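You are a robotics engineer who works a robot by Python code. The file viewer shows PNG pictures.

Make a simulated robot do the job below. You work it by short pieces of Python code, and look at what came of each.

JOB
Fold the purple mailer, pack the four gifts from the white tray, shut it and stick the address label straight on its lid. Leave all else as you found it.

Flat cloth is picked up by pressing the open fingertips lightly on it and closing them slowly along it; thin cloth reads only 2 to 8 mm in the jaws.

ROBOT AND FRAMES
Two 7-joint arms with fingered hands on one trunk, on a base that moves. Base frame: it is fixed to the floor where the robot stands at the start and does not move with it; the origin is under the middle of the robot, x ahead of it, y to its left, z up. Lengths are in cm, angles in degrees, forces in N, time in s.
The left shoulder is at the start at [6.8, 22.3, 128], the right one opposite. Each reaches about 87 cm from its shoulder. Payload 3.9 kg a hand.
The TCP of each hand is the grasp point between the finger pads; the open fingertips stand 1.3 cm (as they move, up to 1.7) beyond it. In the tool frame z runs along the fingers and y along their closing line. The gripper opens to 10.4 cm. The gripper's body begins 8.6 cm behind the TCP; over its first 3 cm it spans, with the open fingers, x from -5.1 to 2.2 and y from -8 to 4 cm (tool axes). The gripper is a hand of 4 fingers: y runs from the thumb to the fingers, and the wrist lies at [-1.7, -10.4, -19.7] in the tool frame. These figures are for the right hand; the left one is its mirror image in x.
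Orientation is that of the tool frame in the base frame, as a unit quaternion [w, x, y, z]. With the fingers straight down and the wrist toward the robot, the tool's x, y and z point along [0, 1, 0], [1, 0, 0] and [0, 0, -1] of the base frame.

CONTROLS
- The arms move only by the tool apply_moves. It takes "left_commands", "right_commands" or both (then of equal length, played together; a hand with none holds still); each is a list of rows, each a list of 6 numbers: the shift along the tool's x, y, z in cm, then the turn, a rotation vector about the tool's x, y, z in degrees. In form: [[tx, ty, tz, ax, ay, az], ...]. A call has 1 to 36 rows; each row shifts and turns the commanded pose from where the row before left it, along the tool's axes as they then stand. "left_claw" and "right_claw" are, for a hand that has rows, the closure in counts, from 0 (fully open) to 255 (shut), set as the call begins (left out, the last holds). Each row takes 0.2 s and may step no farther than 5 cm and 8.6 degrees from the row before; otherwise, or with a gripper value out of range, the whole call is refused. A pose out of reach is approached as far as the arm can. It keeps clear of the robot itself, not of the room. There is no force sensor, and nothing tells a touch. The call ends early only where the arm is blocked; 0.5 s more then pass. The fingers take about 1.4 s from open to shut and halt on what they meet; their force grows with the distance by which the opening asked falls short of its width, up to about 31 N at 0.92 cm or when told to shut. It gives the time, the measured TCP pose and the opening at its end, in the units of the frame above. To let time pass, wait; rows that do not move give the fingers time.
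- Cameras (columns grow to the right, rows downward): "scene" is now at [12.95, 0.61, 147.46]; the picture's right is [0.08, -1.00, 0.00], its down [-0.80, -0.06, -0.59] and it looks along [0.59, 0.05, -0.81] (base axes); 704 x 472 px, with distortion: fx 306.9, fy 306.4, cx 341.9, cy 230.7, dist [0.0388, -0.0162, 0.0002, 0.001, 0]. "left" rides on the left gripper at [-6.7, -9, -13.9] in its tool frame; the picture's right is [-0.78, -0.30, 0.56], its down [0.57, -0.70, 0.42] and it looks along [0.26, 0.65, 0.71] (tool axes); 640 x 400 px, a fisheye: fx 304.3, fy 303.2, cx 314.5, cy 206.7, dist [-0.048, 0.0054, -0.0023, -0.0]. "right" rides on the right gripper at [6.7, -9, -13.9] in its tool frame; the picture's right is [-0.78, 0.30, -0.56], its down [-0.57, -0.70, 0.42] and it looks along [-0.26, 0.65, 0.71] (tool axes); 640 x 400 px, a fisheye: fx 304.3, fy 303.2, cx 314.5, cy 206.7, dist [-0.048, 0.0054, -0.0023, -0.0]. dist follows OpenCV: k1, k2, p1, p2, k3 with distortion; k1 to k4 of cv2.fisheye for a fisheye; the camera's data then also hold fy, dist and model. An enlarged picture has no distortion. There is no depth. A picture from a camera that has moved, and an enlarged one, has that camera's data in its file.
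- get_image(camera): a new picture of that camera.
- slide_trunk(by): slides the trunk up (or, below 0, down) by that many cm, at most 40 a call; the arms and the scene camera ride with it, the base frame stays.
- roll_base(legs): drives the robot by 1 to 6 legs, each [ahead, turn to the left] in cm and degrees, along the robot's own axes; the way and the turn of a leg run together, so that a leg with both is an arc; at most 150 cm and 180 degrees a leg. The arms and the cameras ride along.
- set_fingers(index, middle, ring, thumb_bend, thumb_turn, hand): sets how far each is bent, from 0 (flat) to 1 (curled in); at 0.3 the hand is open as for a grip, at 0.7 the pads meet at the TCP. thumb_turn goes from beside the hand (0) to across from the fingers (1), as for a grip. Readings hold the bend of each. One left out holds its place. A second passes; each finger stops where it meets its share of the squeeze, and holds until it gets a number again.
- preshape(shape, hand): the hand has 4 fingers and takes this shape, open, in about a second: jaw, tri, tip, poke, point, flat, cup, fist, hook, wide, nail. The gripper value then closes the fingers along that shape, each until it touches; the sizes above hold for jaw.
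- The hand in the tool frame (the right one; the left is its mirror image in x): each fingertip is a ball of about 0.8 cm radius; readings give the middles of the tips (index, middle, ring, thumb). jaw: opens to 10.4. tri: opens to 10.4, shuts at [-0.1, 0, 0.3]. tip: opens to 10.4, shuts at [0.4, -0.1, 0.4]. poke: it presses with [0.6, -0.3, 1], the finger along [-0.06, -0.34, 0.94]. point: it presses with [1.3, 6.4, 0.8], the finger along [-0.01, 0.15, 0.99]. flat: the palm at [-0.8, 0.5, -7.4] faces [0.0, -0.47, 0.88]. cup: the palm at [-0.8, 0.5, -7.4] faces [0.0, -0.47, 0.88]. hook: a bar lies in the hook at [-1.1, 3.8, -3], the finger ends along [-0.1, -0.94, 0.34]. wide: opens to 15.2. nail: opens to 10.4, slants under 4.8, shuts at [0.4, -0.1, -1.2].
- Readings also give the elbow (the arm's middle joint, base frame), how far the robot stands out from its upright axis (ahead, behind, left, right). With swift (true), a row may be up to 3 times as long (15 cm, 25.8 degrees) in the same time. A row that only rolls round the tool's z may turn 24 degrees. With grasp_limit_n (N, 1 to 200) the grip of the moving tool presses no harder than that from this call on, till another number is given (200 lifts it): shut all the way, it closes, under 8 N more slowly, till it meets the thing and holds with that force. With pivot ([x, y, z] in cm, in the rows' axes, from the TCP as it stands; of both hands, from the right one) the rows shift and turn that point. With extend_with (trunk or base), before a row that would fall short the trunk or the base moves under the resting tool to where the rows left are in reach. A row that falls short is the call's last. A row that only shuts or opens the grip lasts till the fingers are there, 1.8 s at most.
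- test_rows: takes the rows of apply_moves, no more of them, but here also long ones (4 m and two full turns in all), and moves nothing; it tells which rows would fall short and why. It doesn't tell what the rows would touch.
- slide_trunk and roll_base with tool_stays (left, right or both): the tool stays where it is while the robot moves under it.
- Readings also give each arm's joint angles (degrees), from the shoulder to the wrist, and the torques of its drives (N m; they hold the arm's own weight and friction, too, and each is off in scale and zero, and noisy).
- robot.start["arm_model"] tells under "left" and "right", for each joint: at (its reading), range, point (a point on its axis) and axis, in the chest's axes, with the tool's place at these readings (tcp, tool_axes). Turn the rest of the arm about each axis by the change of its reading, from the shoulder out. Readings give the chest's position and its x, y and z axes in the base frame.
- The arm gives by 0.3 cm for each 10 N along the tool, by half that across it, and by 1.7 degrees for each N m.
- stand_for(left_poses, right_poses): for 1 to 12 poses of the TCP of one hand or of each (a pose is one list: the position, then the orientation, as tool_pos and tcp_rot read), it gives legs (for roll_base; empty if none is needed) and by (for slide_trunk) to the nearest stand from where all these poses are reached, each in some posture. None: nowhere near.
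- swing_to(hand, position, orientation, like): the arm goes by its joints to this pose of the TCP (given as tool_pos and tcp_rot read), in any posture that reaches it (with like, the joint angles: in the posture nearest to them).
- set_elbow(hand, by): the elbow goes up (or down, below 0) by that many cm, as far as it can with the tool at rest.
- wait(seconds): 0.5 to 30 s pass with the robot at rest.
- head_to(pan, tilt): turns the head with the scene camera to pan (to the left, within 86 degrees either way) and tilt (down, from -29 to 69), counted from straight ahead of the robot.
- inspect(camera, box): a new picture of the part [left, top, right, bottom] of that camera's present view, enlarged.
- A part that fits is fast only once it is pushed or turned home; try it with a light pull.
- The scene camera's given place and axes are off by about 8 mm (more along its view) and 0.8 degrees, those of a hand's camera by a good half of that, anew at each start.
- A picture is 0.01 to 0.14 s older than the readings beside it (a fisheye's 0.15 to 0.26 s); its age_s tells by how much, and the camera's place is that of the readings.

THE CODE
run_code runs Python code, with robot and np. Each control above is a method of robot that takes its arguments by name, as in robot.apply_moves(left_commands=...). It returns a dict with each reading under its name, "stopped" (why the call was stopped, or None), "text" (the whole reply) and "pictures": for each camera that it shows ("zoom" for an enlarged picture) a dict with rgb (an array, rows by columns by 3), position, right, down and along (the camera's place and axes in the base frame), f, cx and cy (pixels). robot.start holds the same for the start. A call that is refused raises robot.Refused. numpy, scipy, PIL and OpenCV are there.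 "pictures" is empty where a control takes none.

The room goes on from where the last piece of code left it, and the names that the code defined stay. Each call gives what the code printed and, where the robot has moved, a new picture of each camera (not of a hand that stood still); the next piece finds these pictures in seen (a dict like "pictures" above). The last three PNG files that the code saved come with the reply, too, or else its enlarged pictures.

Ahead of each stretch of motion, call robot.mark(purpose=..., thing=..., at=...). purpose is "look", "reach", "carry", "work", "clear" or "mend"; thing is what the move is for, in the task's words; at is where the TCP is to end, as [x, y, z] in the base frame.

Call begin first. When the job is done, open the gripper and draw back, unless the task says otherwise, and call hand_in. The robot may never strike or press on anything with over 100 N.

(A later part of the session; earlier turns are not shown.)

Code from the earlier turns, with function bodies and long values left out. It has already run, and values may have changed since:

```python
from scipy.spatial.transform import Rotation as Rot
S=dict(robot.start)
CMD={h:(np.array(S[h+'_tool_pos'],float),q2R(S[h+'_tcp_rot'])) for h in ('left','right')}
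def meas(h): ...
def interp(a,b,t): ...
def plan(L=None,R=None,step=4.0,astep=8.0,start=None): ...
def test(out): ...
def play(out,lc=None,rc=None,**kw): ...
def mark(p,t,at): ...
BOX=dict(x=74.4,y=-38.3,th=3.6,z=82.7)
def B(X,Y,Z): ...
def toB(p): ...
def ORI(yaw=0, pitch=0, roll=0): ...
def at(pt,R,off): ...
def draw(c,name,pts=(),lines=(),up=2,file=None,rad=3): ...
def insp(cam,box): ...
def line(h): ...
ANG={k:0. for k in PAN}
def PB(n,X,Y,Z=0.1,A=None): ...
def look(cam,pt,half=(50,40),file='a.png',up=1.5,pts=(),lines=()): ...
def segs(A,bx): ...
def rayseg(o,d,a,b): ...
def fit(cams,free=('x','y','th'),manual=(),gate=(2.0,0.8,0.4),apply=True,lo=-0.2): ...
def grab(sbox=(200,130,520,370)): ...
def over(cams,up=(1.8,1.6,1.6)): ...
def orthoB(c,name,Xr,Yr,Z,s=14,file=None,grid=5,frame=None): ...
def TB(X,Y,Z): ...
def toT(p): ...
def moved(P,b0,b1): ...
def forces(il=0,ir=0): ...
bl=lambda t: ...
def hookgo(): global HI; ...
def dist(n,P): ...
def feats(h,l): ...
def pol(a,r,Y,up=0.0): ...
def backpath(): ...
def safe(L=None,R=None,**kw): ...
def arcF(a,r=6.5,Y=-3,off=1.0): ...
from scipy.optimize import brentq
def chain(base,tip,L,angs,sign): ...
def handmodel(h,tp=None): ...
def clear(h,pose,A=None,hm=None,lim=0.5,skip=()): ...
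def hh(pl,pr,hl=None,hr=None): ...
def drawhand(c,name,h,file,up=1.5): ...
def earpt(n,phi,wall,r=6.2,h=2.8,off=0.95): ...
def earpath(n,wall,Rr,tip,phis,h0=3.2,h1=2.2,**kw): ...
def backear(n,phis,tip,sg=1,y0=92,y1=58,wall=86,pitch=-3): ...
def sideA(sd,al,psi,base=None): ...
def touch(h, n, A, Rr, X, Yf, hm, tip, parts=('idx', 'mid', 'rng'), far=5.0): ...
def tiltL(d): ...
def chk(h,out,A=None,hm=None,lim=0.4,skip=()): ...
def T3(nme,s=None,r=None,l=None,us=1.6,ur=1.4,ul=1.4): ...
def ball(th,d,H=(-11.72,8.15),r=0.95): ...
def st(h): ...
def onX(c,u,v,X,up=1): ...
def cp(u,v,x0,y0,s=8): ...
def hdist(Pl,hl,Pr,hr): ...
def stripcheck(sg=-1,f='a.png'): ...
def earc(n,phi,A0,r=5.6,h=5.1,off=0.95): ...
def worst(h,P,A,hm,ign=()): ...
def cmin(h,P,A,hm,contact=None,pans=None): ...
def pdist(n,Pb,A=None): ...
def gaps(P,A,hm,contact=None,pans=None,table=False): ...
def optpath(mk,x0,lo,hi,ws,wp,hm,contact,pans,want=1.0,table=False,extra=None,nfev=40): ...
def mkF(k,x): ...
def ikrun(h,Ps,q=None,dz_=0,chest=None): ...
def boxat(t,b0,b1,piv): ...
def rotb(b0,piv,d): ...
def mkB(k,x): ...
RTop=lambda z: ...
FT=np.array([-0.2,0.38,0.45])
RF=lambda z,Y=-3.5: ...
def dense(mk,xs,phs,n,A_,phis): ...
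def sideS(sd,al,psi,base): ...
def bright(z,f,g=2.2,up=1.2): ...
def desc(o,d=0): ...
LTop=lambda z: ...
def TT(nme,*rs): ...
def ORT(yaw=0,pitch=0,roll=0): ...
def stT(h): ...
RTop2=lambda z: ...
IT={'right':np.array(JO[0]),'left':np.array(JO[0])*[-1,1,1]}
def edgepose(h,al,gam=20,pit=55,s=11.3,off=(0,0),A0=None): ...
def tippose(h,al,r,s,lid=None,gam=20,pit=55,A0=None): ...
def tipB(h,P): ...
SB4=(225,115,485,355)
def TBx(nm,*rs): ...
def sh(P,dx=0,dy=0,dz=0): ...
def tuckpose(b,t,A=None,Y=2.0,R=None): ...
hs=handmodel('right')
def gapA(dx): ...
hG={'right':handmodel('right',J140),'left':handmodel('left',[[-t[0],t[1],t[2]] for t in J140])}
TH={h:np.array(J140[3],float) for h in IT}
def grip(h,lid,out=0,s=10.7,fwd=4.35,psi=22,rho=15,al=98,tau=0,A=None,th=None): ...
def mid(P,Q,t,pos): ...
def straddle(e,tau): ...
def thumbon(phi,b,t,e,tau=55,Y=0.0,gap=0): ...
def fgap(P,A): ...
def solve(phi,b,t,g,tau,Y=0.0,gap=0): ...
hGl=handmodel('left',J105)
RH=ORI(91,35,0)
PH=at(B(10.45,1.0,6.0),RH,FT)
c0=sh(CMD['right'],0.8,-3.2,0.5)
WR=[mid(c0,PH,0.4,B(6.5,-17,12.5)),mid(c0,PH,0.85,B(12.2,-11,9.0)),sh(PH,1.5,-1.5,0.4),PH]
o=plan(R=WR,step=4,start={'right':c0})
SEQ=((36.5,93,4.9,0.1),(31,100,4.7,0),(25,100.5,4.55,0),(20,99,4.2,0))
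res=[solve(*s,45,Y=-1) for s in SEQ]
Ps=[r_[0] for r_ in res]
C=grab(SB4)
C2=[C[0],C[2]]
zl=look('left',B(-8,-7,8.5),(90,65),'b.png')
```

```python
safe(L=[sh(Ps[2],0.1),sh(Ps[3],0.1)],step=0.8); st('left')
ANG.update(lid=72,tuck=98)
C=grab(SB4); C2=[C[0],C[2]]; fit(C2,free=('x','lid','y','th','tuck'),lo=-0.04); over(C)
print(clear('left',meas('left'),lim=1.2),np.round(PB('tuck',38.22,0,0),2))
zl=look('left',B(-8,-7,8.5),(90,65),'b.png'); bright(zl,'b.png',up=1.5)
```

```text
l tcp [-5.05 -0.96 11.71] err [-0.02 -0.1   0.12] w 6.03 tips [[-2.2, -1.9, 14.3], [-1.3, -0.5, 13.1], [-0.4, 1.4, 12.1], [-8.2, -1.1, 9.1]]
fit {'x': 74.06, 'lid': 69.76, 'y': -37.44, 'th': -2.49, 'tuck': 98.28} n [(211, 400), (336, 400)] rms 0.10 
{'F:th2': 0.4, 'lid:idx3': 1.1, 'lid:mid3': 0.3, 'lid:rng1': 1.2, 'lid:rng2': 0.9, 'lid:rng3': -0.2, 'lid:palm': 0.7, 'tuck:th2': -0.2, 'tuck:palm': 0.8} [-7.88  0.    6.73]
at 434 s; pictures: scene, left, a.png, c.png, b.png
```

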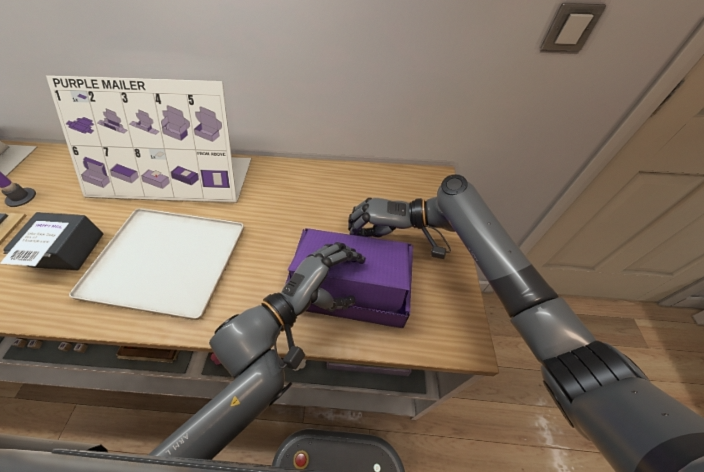

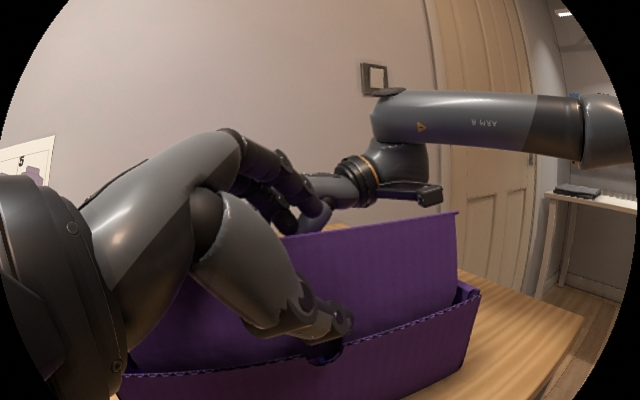

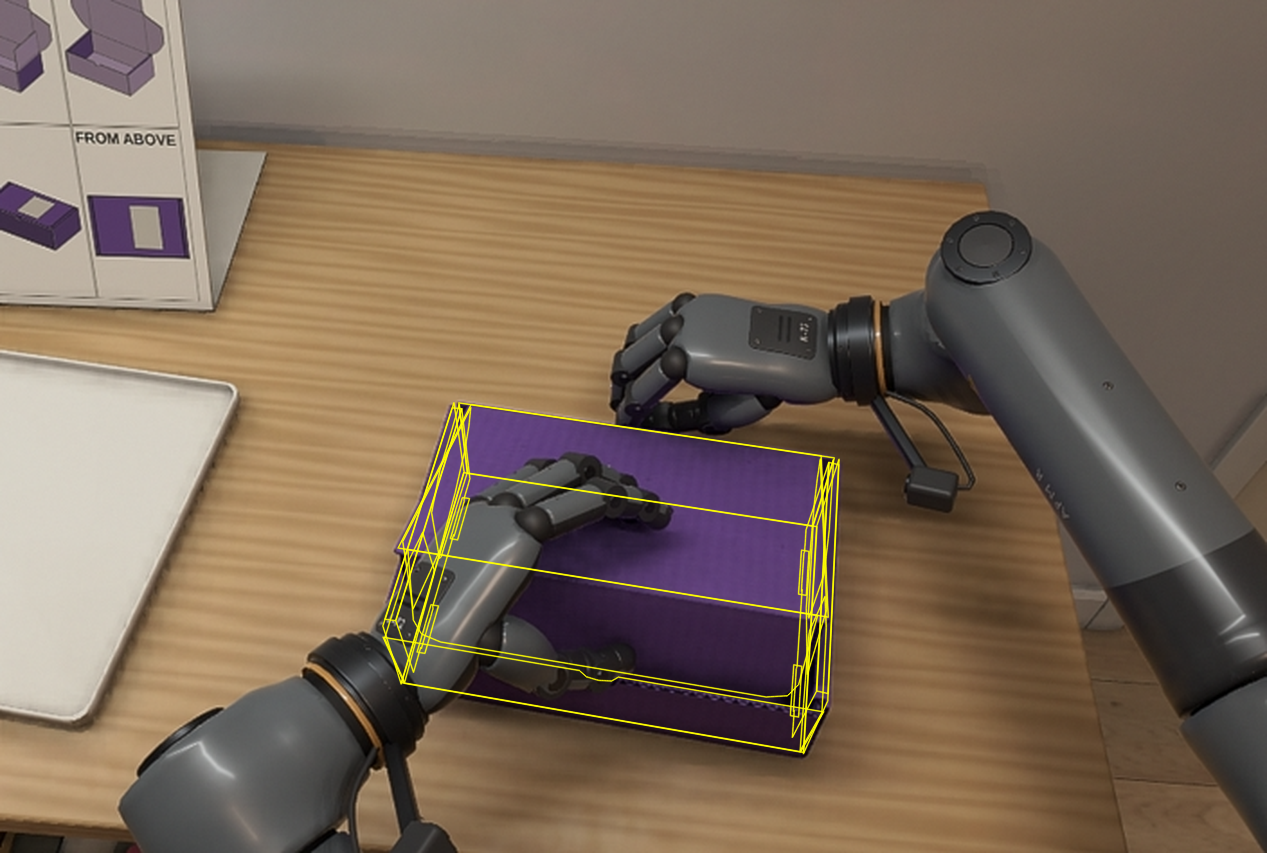

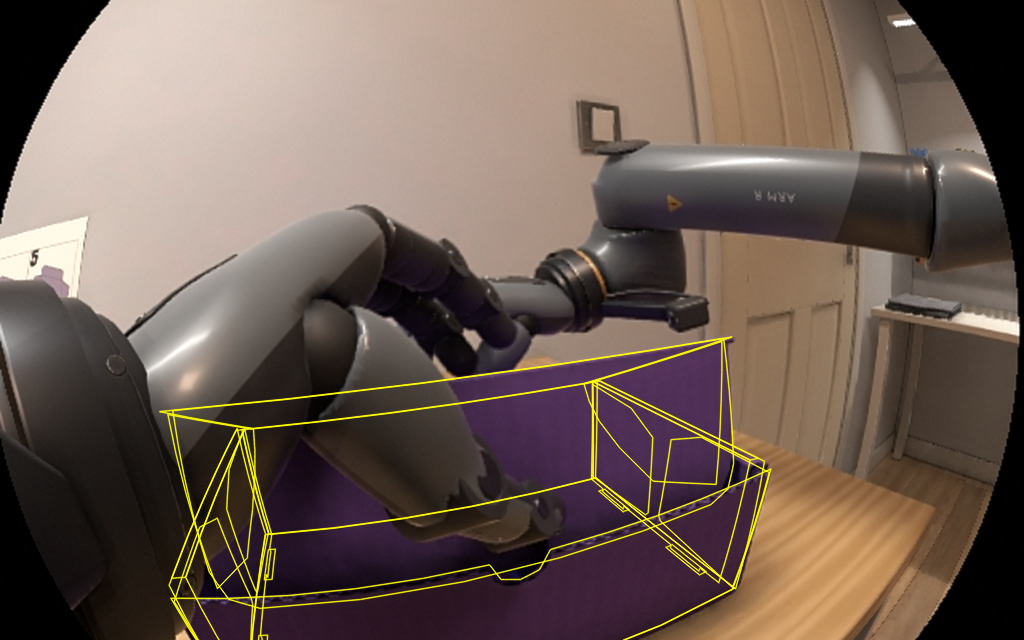

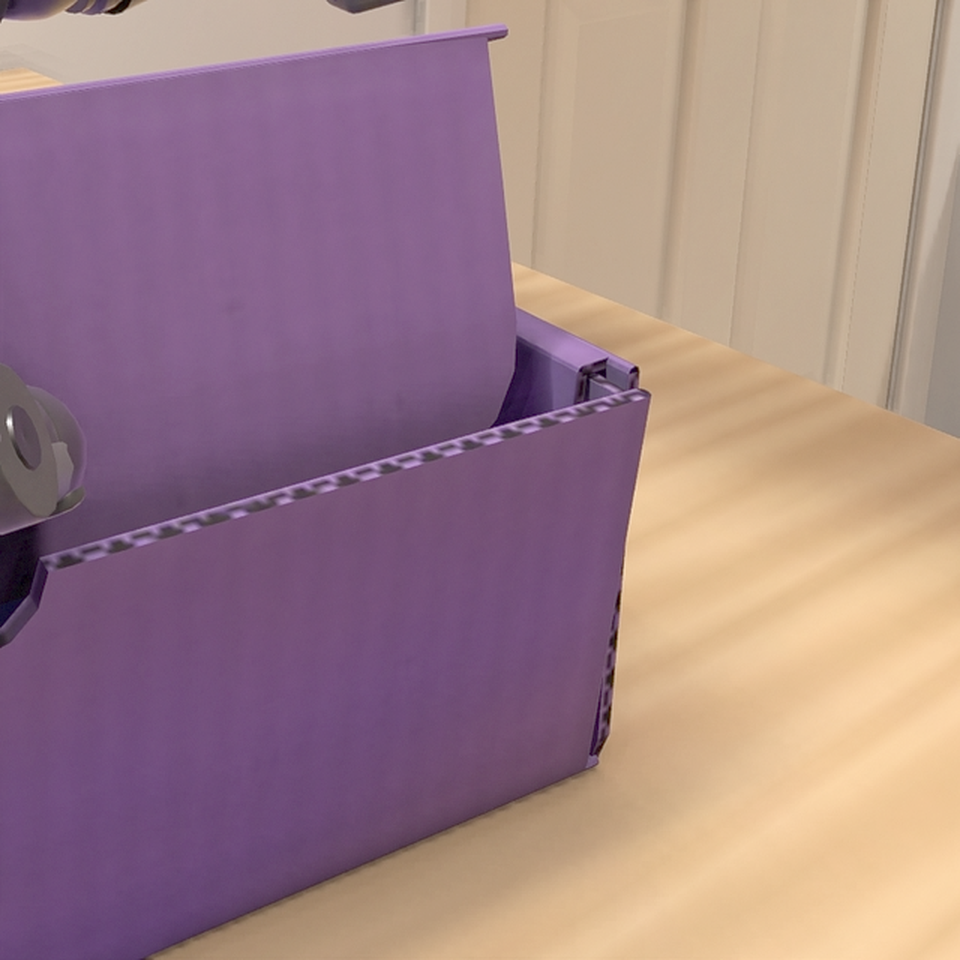

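```python
RG=np.array(S['left_fingertips'][2]); print(RG)
def presspose(phi,s,thZ,tau,Y=1.4,dz=0):
    A=dict(ANG,lid=180-ANG['B']-phi,tuck=85+phi*0.5)
    p=PB('lid',15.66+s,Y,-0.8,A)+[0,0,dz]
    f=lambda e: toB(at(B(*p),straddle(e,tau),RG)[0]+straddle(e,tau)@TH['left'])[2]-thZ
    e=brentq(f,-20,60); return at(B(*p),straddle(e,tau),RG),A,e
res=[presspose(17,9.9,9.3,45),presspose(10,10.3,9.5,46),presspose(4,10.6,9.6,48),presspose(-1.2,10.8,9.6,50,dz=-0.2)]
for P,A,e in res: print(round(e),np.round(toB(P[0]+P[1]@TH['left']),1),np.round(toB(P[0]+P[1]@RG),1),clear('left',P,A,hGl,0.7))
Ps=[r_[0] for r_ in res]; out=plan(L=Ps,step=1.0,astep=4.5); print(test(out)[:100],len(out['left'])); print(ikrun('left',Ps))
```

```text
[3.32 4.04 0.03]
31 [-8.9 -1.1  9.3] [-1.   1.4 11.6] {'F:th2': 0.5, 'lid:mid3': 0.7, 'lid:rng3': -0.1, 'tuck:th2': 0.5}
22 [-10.   -1.2   9.5] [-1.8  1.4 10.5] {'lid:rng3': -0.1}
13 [-10.5  -1.2   9.6] [-2.3  1.4  9.5] {'lid:rng3': -0.0}
5 [-10.7  -1.3   9.6] [-2.6  1.4  8.3] {'lid:rng3': -0.2}
every row is in reach
left fingertips at the last pose, as now bent (base frame): [[71.0, -39.5, 92. 9
[([-22, 29, -41, 121, -12, -5, 57], 0.0, 23, 36), ([-18, 35, -45, 125, -13, -16, 69], 0.0, 19, 34), ([-10, 43, -50, 128, -12, -27, 79], 0.0, 16, 33), ([0, 48, -55, 130, -3, -37, 86], 0.0, 14, 33)]
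at 434 s; pictures: scene
```

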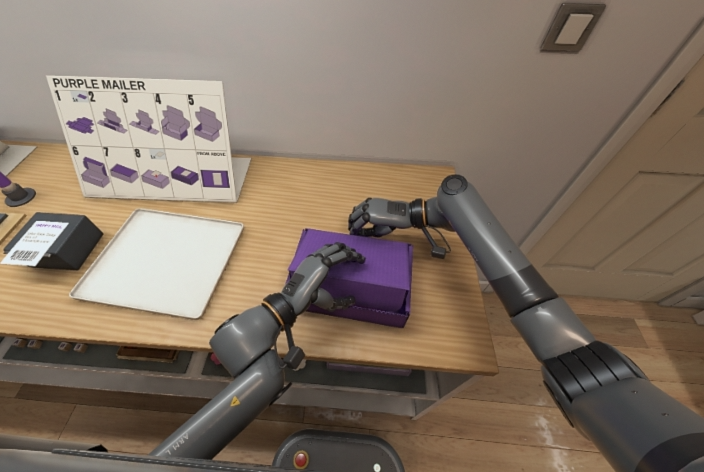

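```python
res=[presspose(17,9.85,9.4,45),presspose(10,10.0,9.6,46),presspose(4,10.1,9.7,48),presspose(-1.2,10.2,9.7,50,dz=-0.2)]
Ps=[r_[0] for r_ in res]
mark('work','mailer lid',Ps[-1][0])
safe(L=Ps,step=1.0,astep=4.5); st('left'); print(S['left_fingertips'])
ANG.update(lid=92,tuck=86)
C=grab(SB4); fit(C,free=('x','lid','y','th'),lo=-0.04,apply=False); over(C)
zl=look('left',B(-6,-8,8.0),(90,65),'c.png'); bright(zl,'c.png',up=1.5)
```

```text
l tcp [-6.09 -1.05 10.51] err [0.11 0.07 0.32] w 6.06 tips [[-2.3, -2.1, 11.1], [-2.2, -0.5, 9.8], [-2.3, 1.3, 8.6], [-9.9, -1.3, 9.9]]
[[-1.0, 3.8, 0.42], [1.09, 3.87, 0.44], [3.23, 3.59, 0.16], [0.01, -3.89, 0.37]]
fit {'x': 73.79, 'lid': 84.92, 'y': -37.5, 'th': -2.27} n [(195, 400), (305, 400), (268, 400)] rms 0.14
at 436 s; pictures: scene, left, a.png, b.png, c.png
```

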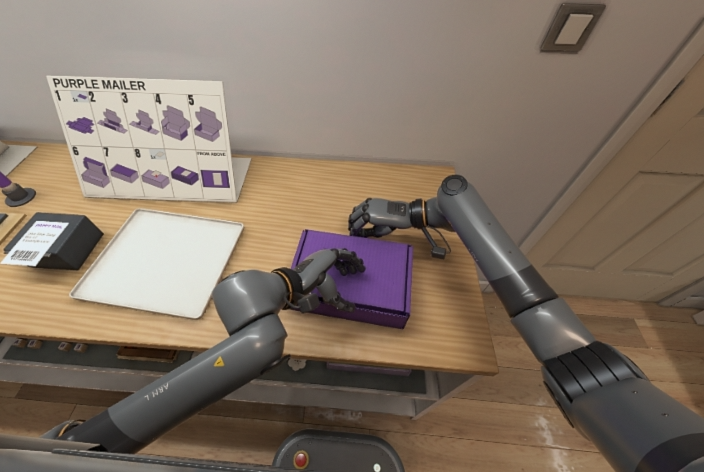

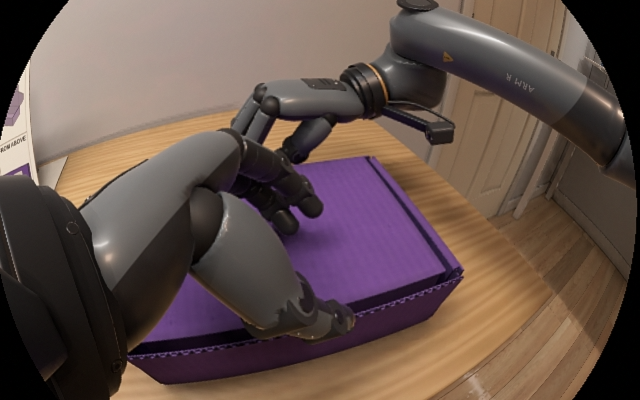

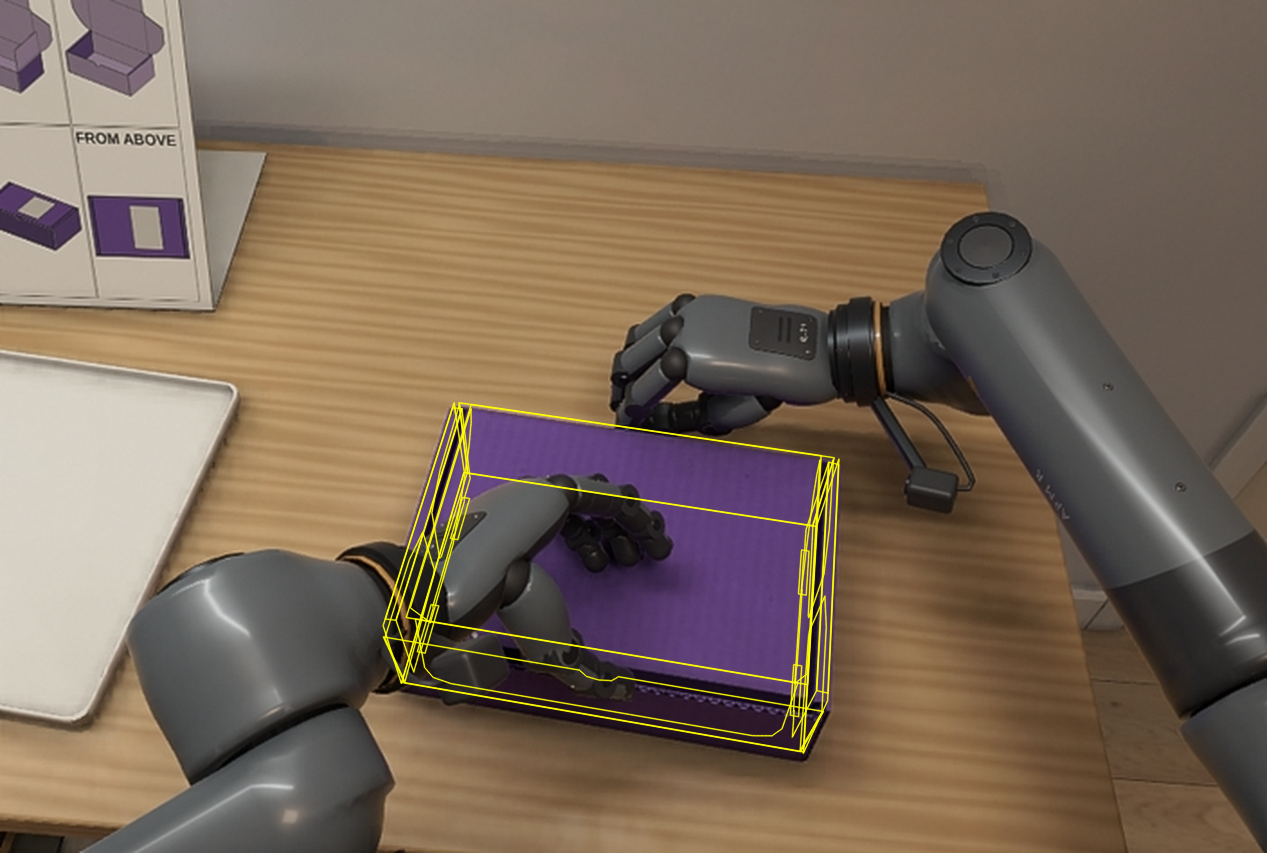

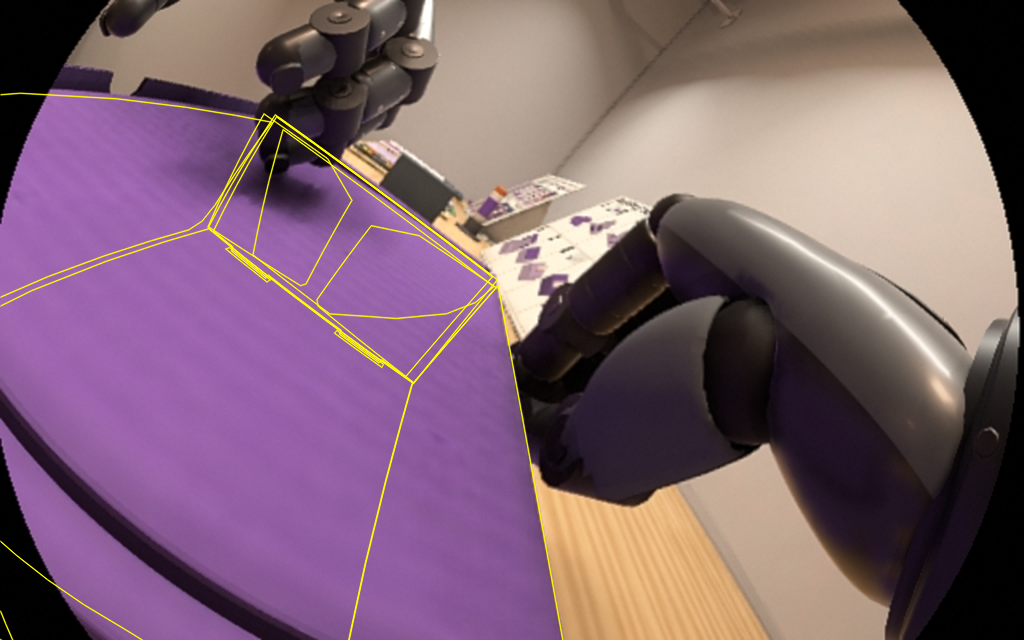

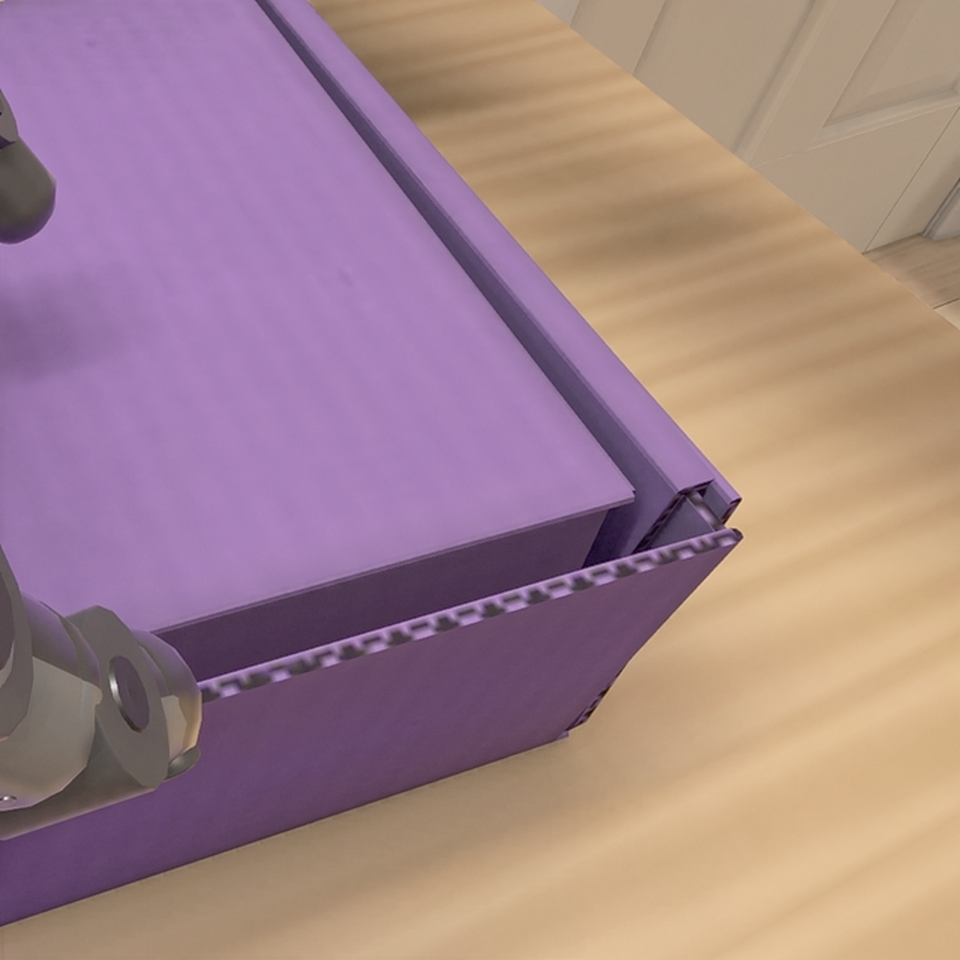

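```python
BOX.update(x=73.8,y=-37.48,th=-2.3); ANG.update(lid=92,tuck=85)
cl_,cr_=CMD['left'],CMD['right']
Rlab=ORT(0,72)
WL=[sh(cl_,0,0.3,2.0),mid(cl_,(0,Rlab),0.12,B(-6.5,6,16.5)),mid(cl_,(0,Rlab),0.35,B(-7,19,18))]
WR=[sh(cr_,1.2,-0.5,1.0),sh(cr_,1.6,-4,5.5),sh(cr_,0,-13,9)]
out=plan(L=WL,R=WR,step=[2,4,4.8]); print(test(out)[:100],len(out['left'])); chk('left',out,None,hGl,1.0); chk('right',out,None,hs,0.9)
mark('clear','mailer lid',WL[-1][0])
r=play(out); st('left'); st('right')
C=grab(SB4); fit(C,free=('x','y','th','F','B'),lo=-0.04,apply=False); over(C)
z=look('scene',B(0,0,6),(80,60),'a.png'); bright(z,'a.png',up=1.6)
```

```text
every row is in reach
left fingertips at the last pose, as now bent (base frame): [[71.1, -19.0, 101 8
l 0 {'lid:rng3': 0.6}
r 0 {'B:idx2': 0.6, 'B:idx3': 0.6, 'lid:idx2': 0.6, 'lid:idx3': 0.7}
l tcp [-6.96 19.05 17.86] err [ 0.04  0.05 -0.14] w 6.07 tips [[-3.5, 18.4, 19.7], [-3.2, 20.3, 18.8], [-3.3, 22.4, 18.1], [-10.2, 18.4, 15.8]]
r tcp [ 10.1  -12.44  15.21] err [0.14 0.   0.06] w 0.0 tips [[9.5, -11.8, 15.2], [11.2, -12.0, 15.1], [13.1, -12.1, 15.4], [10.2, -12.3, 15.0]]
fit {'x': 73.7, 'y': -37.41, 'th': -2.71, 'F': 83.31, 'B': 87.1} n [(218, 400), (292, 400), (384, 400)] rms 0.11
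at 439 s; pictures: scene, right, left, b.png, c.png, a.png
```

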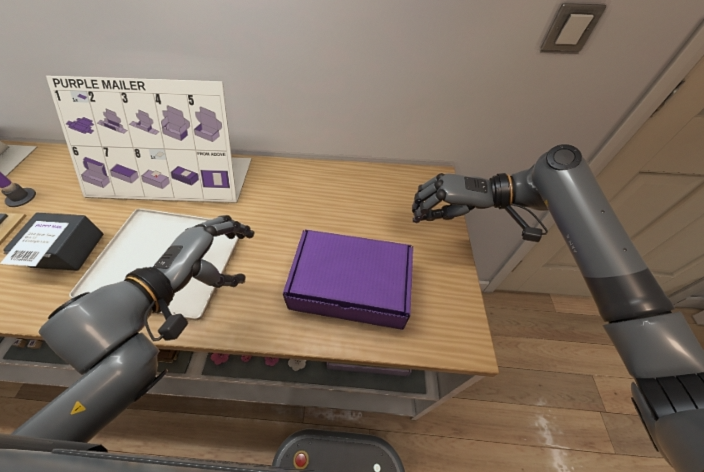

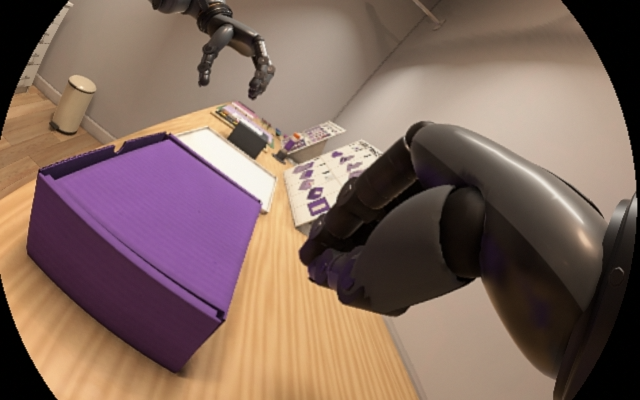

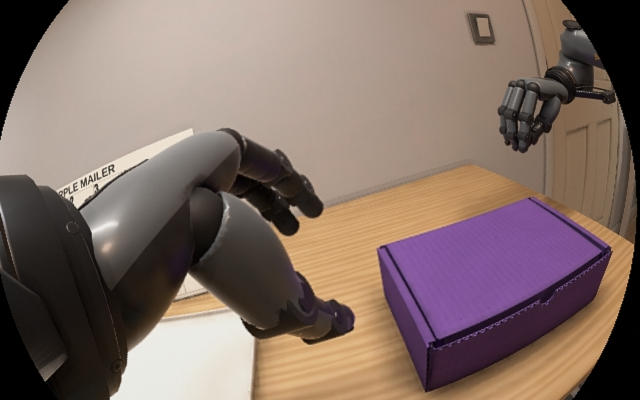

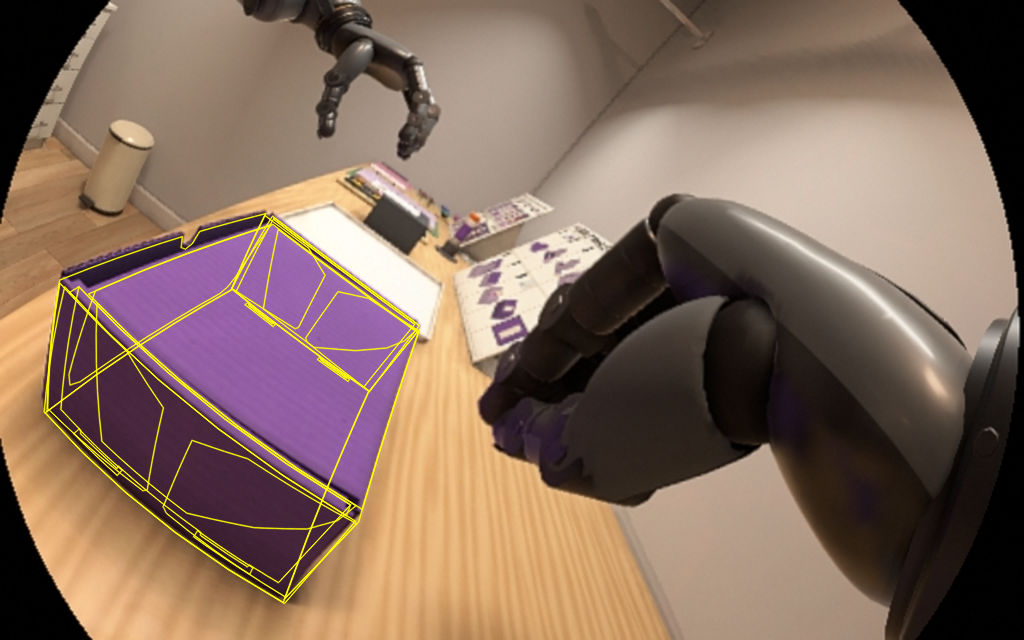

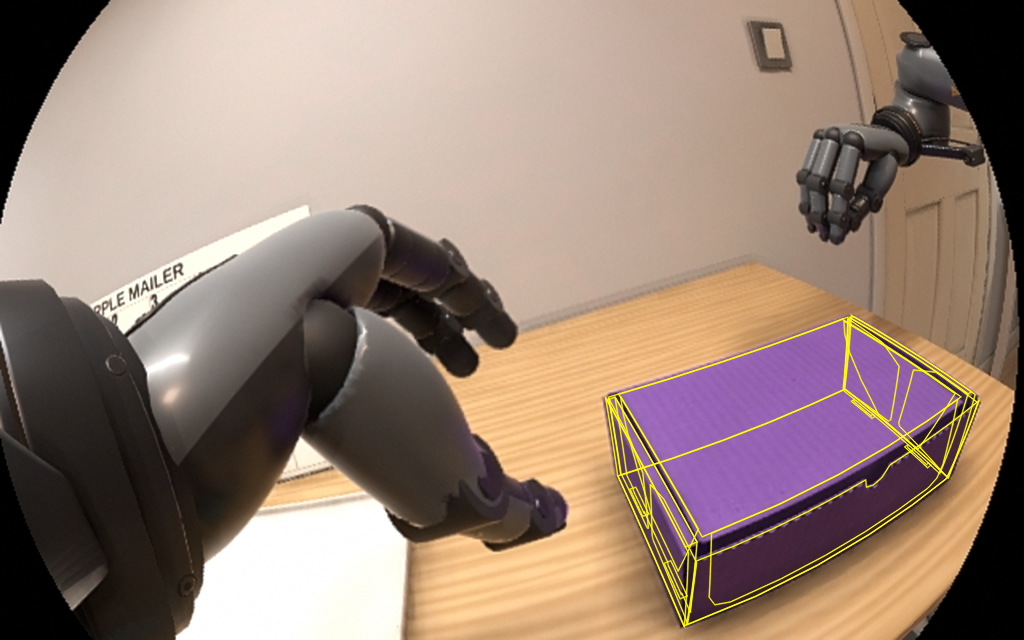

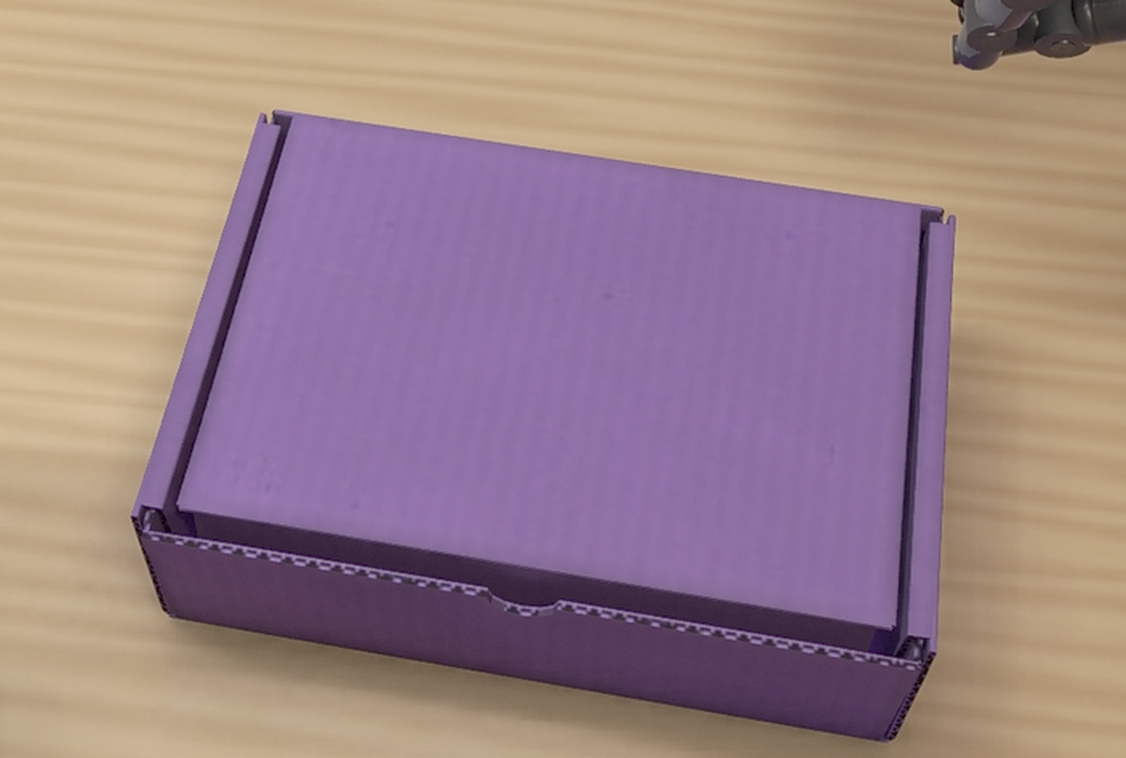

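```python
z=insp('scene',(135,150,240,200)); draw(z,'scene',up=1.6,file='a.png')
z2=insp('scene',(0,200,110,280)); 
lab=[TB(x,y,7.2) for x in(-5.9,5.4) for y in (66.35,74.0)]
draw(z2,'scene',pts=lab,up=1.6,file='b.png')
print(S['head pan, tilt'],S['left_joint angles'],S['chest position'])
for dz in (0,-8,-12,-16):
  for yw,p in ((0,72),(0,65),(10,72)):
    P=(TB(-5.3,70.2,7.2),ORT(yw,p)); print(dz,yw,p,ikrun('left',[interp(CMD['left'],P,t) for t in (0.2,0.4,0.6,0.8,1)],dz_=dz)[-1])
```

```text
[4.4, 53.7] [-40.0, 48.1, -13.7, 141.9, -4.1, -18.8, 61.1] [27.45, -39.89, 127.54]
0 0 72 ([13, 49, -82, 11, 90, 90, 37], 1.2, 9, 64)
0 0 65 ([2, 50, -24, 22, 33, 77, 38], 0.0, 20, 64)
0 10 72 ([1, 35, 24, 27, -5, 72, 37], 0.0, 25, 63)
-8 0 72 ([-5, 37, 33, 40, -19, 71, 53], 0.0, 38, 61)
-8 0 65 ([-9, 38, 33, 48, -24, 63, 58], 0.0, 46, 59)
-8 10 72 ([-7, 27, 42, 55, -25, 58, 51], 0.0, 50, 58)
-12 0 72 ([-7, 35, 41, 51, -28, 66, 60], 0.0, 49, 59)
-12 0 65 ([-11, 36, 40, 56, -32, 60, 66], 0.0, 54, 57)
-12 10 72 ([-8, 25, 47, 63, -32, 54, 58], 0.0, 48, 56)
-16 0 72 ([-7, 33, 47, 58, -35, 63, 68], 0.0, 52, 57)
-16 0 65 ([-11, 35, 45, 62, -39, 58, 73], 0.0, 55, 56)
-16 10 72 ([-8, 24, 51, 69, -39, 52, 66], 0.0, 47, 54)
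at 439 s; pictures: a.png, b.png
```

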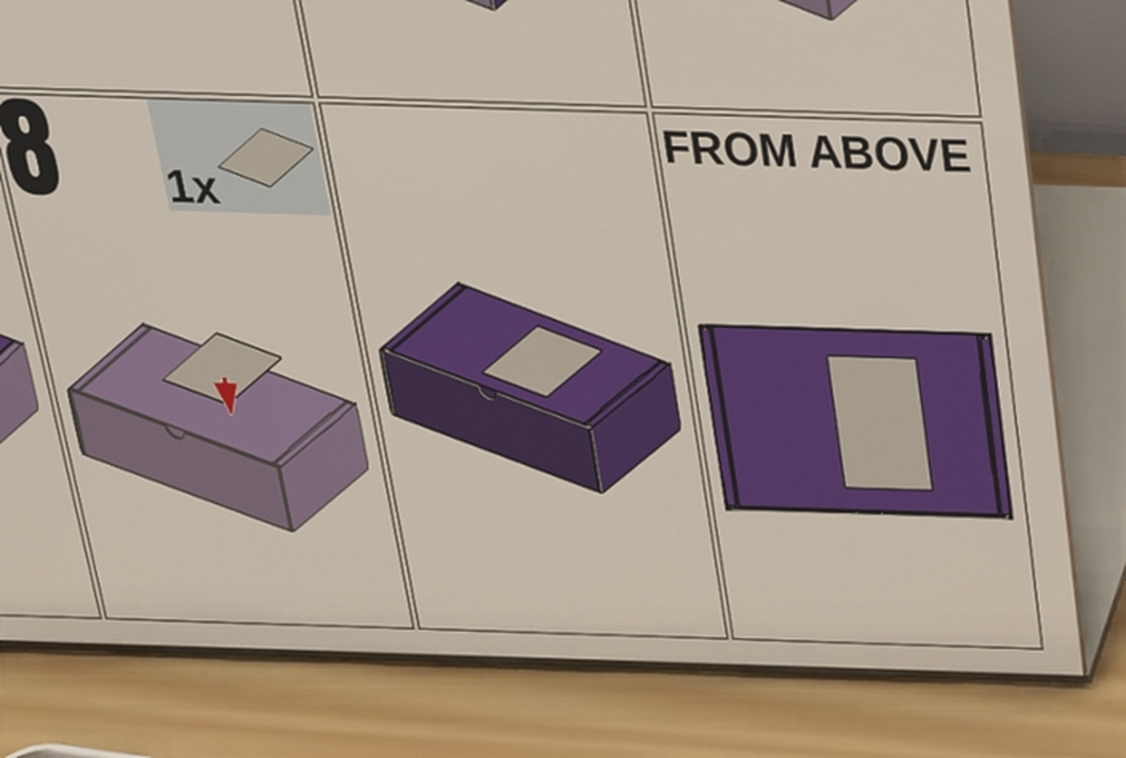

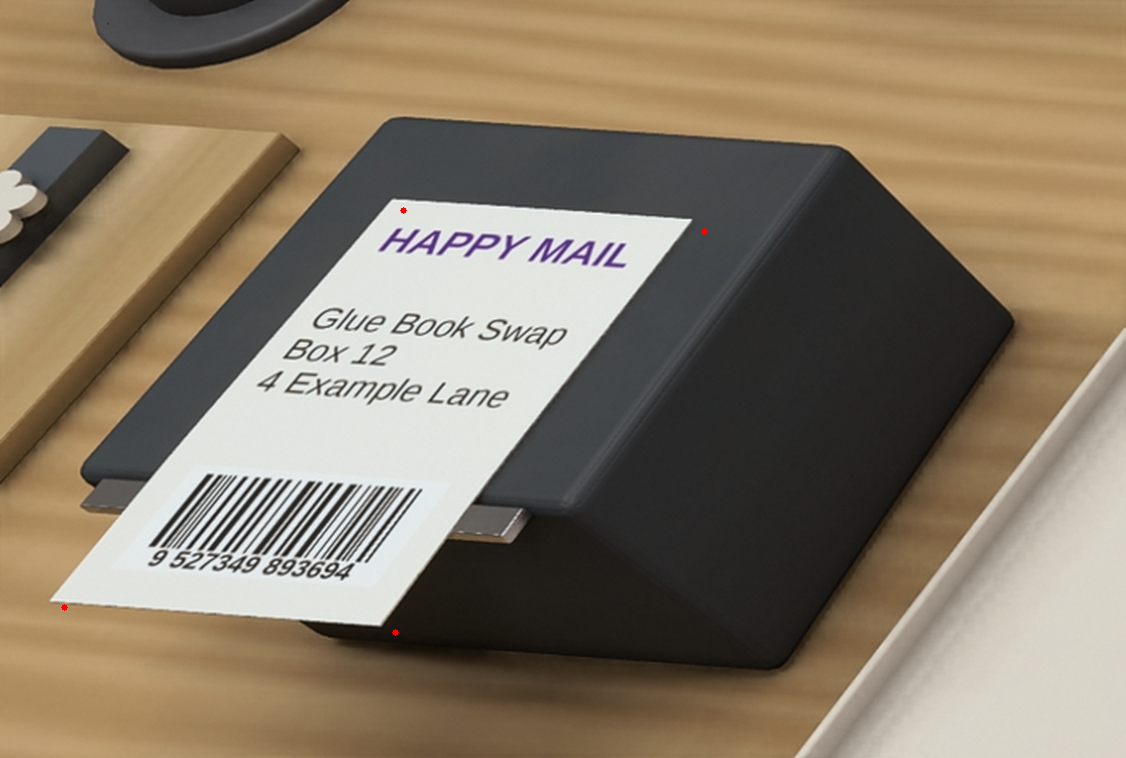

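```python
def q7(P):
    q=Rot.from_matrix(P[1]).as_quat(); return [*map(float,P[0]),float(q[3]),*map(float,q[:3])]
Ppick=(TB(-5.3,70.2,7.5),ORT(0,72)); Pplace=(B(-4.4,-2,11.6),ORI(0,68))
r=robot.stand_for(left_poses=[q7(Ppick),q7((TB(-10,70.2,7.5),ORT(0,72))),q7(Pplace),q7(sh(Pplace,-5))]); print(r['text'][:400])
for dz in (0,-6,-10):
    q=ikrun('left',[interp(CMD['left'],Ppick,t) for t in (0.2,0.4,0.6,0.8,1)],dz_=dz)[-1][0]
    up=lambda P:(P[0]+[0,0,5],P[1])
    o=ikrun('left',[interp(up(Ppick),up(Pplace),t) for t in np.linspace(0,1,8)]+[Pplace,sh(Pplace,-5)],q=q,dz_=dz); print(dz,o[3:])
print(test(plan(L=[(B(-6,8,17),ORI(0,68)),Pplace,sh(Pplace,-5)]))[:300])
```

```text
legs: [[0.0, -90.0], [-15.0, 0.0], [0.0, 90.0]]
by: -10.0
0 [([33, 92, -103, 140, 101, 92, 172], 37.2, 0, 33), ([18, 82, -86, 143, 95, 89, 172], 33.9, 0, 32), ([3, 66, -70, 144, 93, 78, 172], 29.9, 0, 31), ([-1, 47, -68, 139, 91, 70, 172], 26.4, 0, 33), ([2, 29, -72, 130, 90, 69, 172], 23.9, 0, 37), ([9, 28, -78, 121, 90, 77, 172], 25.8, 0, 41), ([16, 31, -91, 125, 90, 90, 172], 25.4, 0, 40)]
-6 [([-36, 2, 16, 114, -32, 37, 48], 0.0, 25, 38), ([-45, -1, -3, 124, -27, 29, 30], 0.0, 20, 33), ([-51, -3, -23, 130, -19, 23, 6], 0.0, 14, 31), ([-52, -5, -41, 131, -2, 19, -26], 0.0, 13, 32), ([-48, -6, -55, 129, 27, 20, -65], 0.0, 15, 36), ([-40, 0, -51, 122, 35, 28, -65], 0.0, 22, 39), ([-44, 9, -56, 126, 36, 35, -67], 0.0, 18, 38)]
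-10 [([-37, 1, 18, 119, -38, 34, 56], 0.0, 24, 35), ([-46, -3, -1, 130, -37, 26, 40], 0.0, 14, 30), ([-53, -5, -24, 135, -30, 19, 15], 0.0, 9, 28), ([-56, -8, -45, 136, -14, 15, -19], 0.0, 8, 29), ([-54, -11, -60, 133, 16, 14, -61], 0.0, 11, 33), ([-45, -3, -53, 128, 35, 22, -70], 0.0, 16, 36), ([-47, 8, -59, 133, 38, 30, -73], 0.0, 11, 35)]
every row is in reach
left fingertips at the last pose, as now bent (base frame): [[66.1, -40.2, 96.9], [66.2, -38.1, 96.9], [66.0, -35.9, 97.1], [63.2, -39.1, 89.8]]
at 439 s; pictures: scene
```

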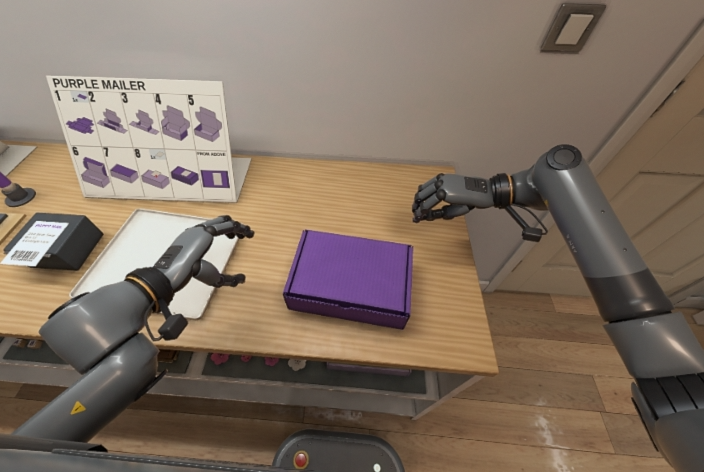

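```python
Rlab=ORT(0,74); cl_=CMD['left']
Ppre=(TB(-10.3,70.3,14.8),Rlab)
WL=[mid(cl_,Ppre,0.45,TB(-8,38,18)),mid(cl_,Ppre,0.9,TB(-9.8,58,16.5)),Ppre]
out=plan(L=WL,step=4.8); t=test(out); print(t[:200],len(out['left'])); print(ikrun('left',out['left'])[::2])
J160=[[-0.9,2.7,0.4],[1.1,2.75,0.45],[3.15,2.75,0],[0,-2.8,0.3]]; h160=handmodel('left',J160)
print(clear('left',(TB(-10.3,70.3,7.6),Rlab),None,h160,2.5),clear('left',(TB(-5.2,70.3,7.5),Rlab),None,h160,2.5))
```

```text
every row is in reach
left fingertips at the last pose, as now bent (base frame): [[62.8, 30.2, 100.2], [62.7, 32.3, 100.2], [62.2, 34.5, 100.3], [60.6, 31.1, 92.8]] 12
[([-47, 48, -6, 135, -28, -5, 84], 0.0, 9, 28), ([-47, 22, 11, 123, -56, 22, 98], 0.0, 19, 32), ([-39, 9, 24, 112, -52, 39, 86], 0.0, 27, 37), ([-31, 9, 34, 99, -44, 49, 74], 0.0, 32, 43), ([-22, 13, 41, 81, -36, 59, 64], 0.0, 36, 50), ([-13, 26, 44, 58, -30, 70, 59], 0.0, 45, 57)]
{} {}
at 439 s; pictures: scene
```

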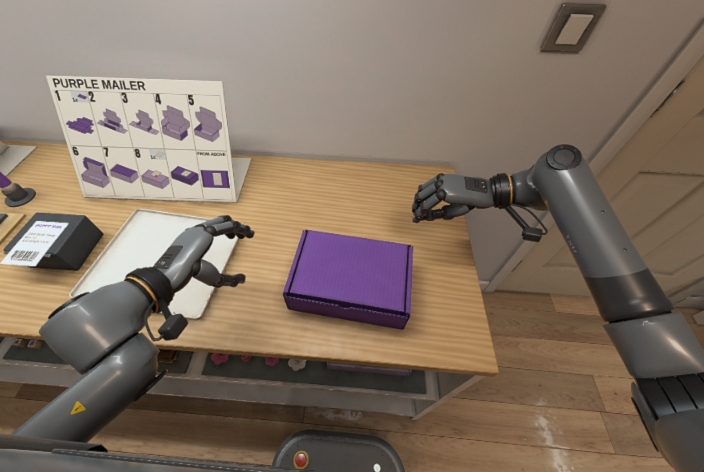

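```python
Ppre=(TB(-10.3,70.3,15.7),Rlab); WL[-1]=Ppre
mark('reach','address label',TB(-5.2,70.3,7.5))
safe(L=WL,step=4.8,lc=160); stT('left'); print(S['left_joint angles'],S['left_elbow'])
zl1=look('left',TB(-1,70.3,7.4),(130,100),'a.png',pts=lab,up=1.5)
zs1=insp('scene',(0,200,110,280)); draw(zs1,'scene',pts=lab,up=1.6,file='b.png'); print(zl1['rgb'].shape)
```

```text
l tcpT [-9.99 70.2  15.36] err [ 0.31 -0.1  -0.34] w 3.84 tips [[-8.8, 69.3, 17.9], [-8.8, 71.3, 17.8], [-9.1, 73.4, 17.9], [-10.5, 70.2, 12.6]] t 442.2
[-17.3, 44.4, 15.2, 48.3, 9.1, 72.0, 44.4] [26.72, 3.07, 107.73]
(640, 640, 3)
at 442 s; pictures: scene, left, a.png, b.png
```

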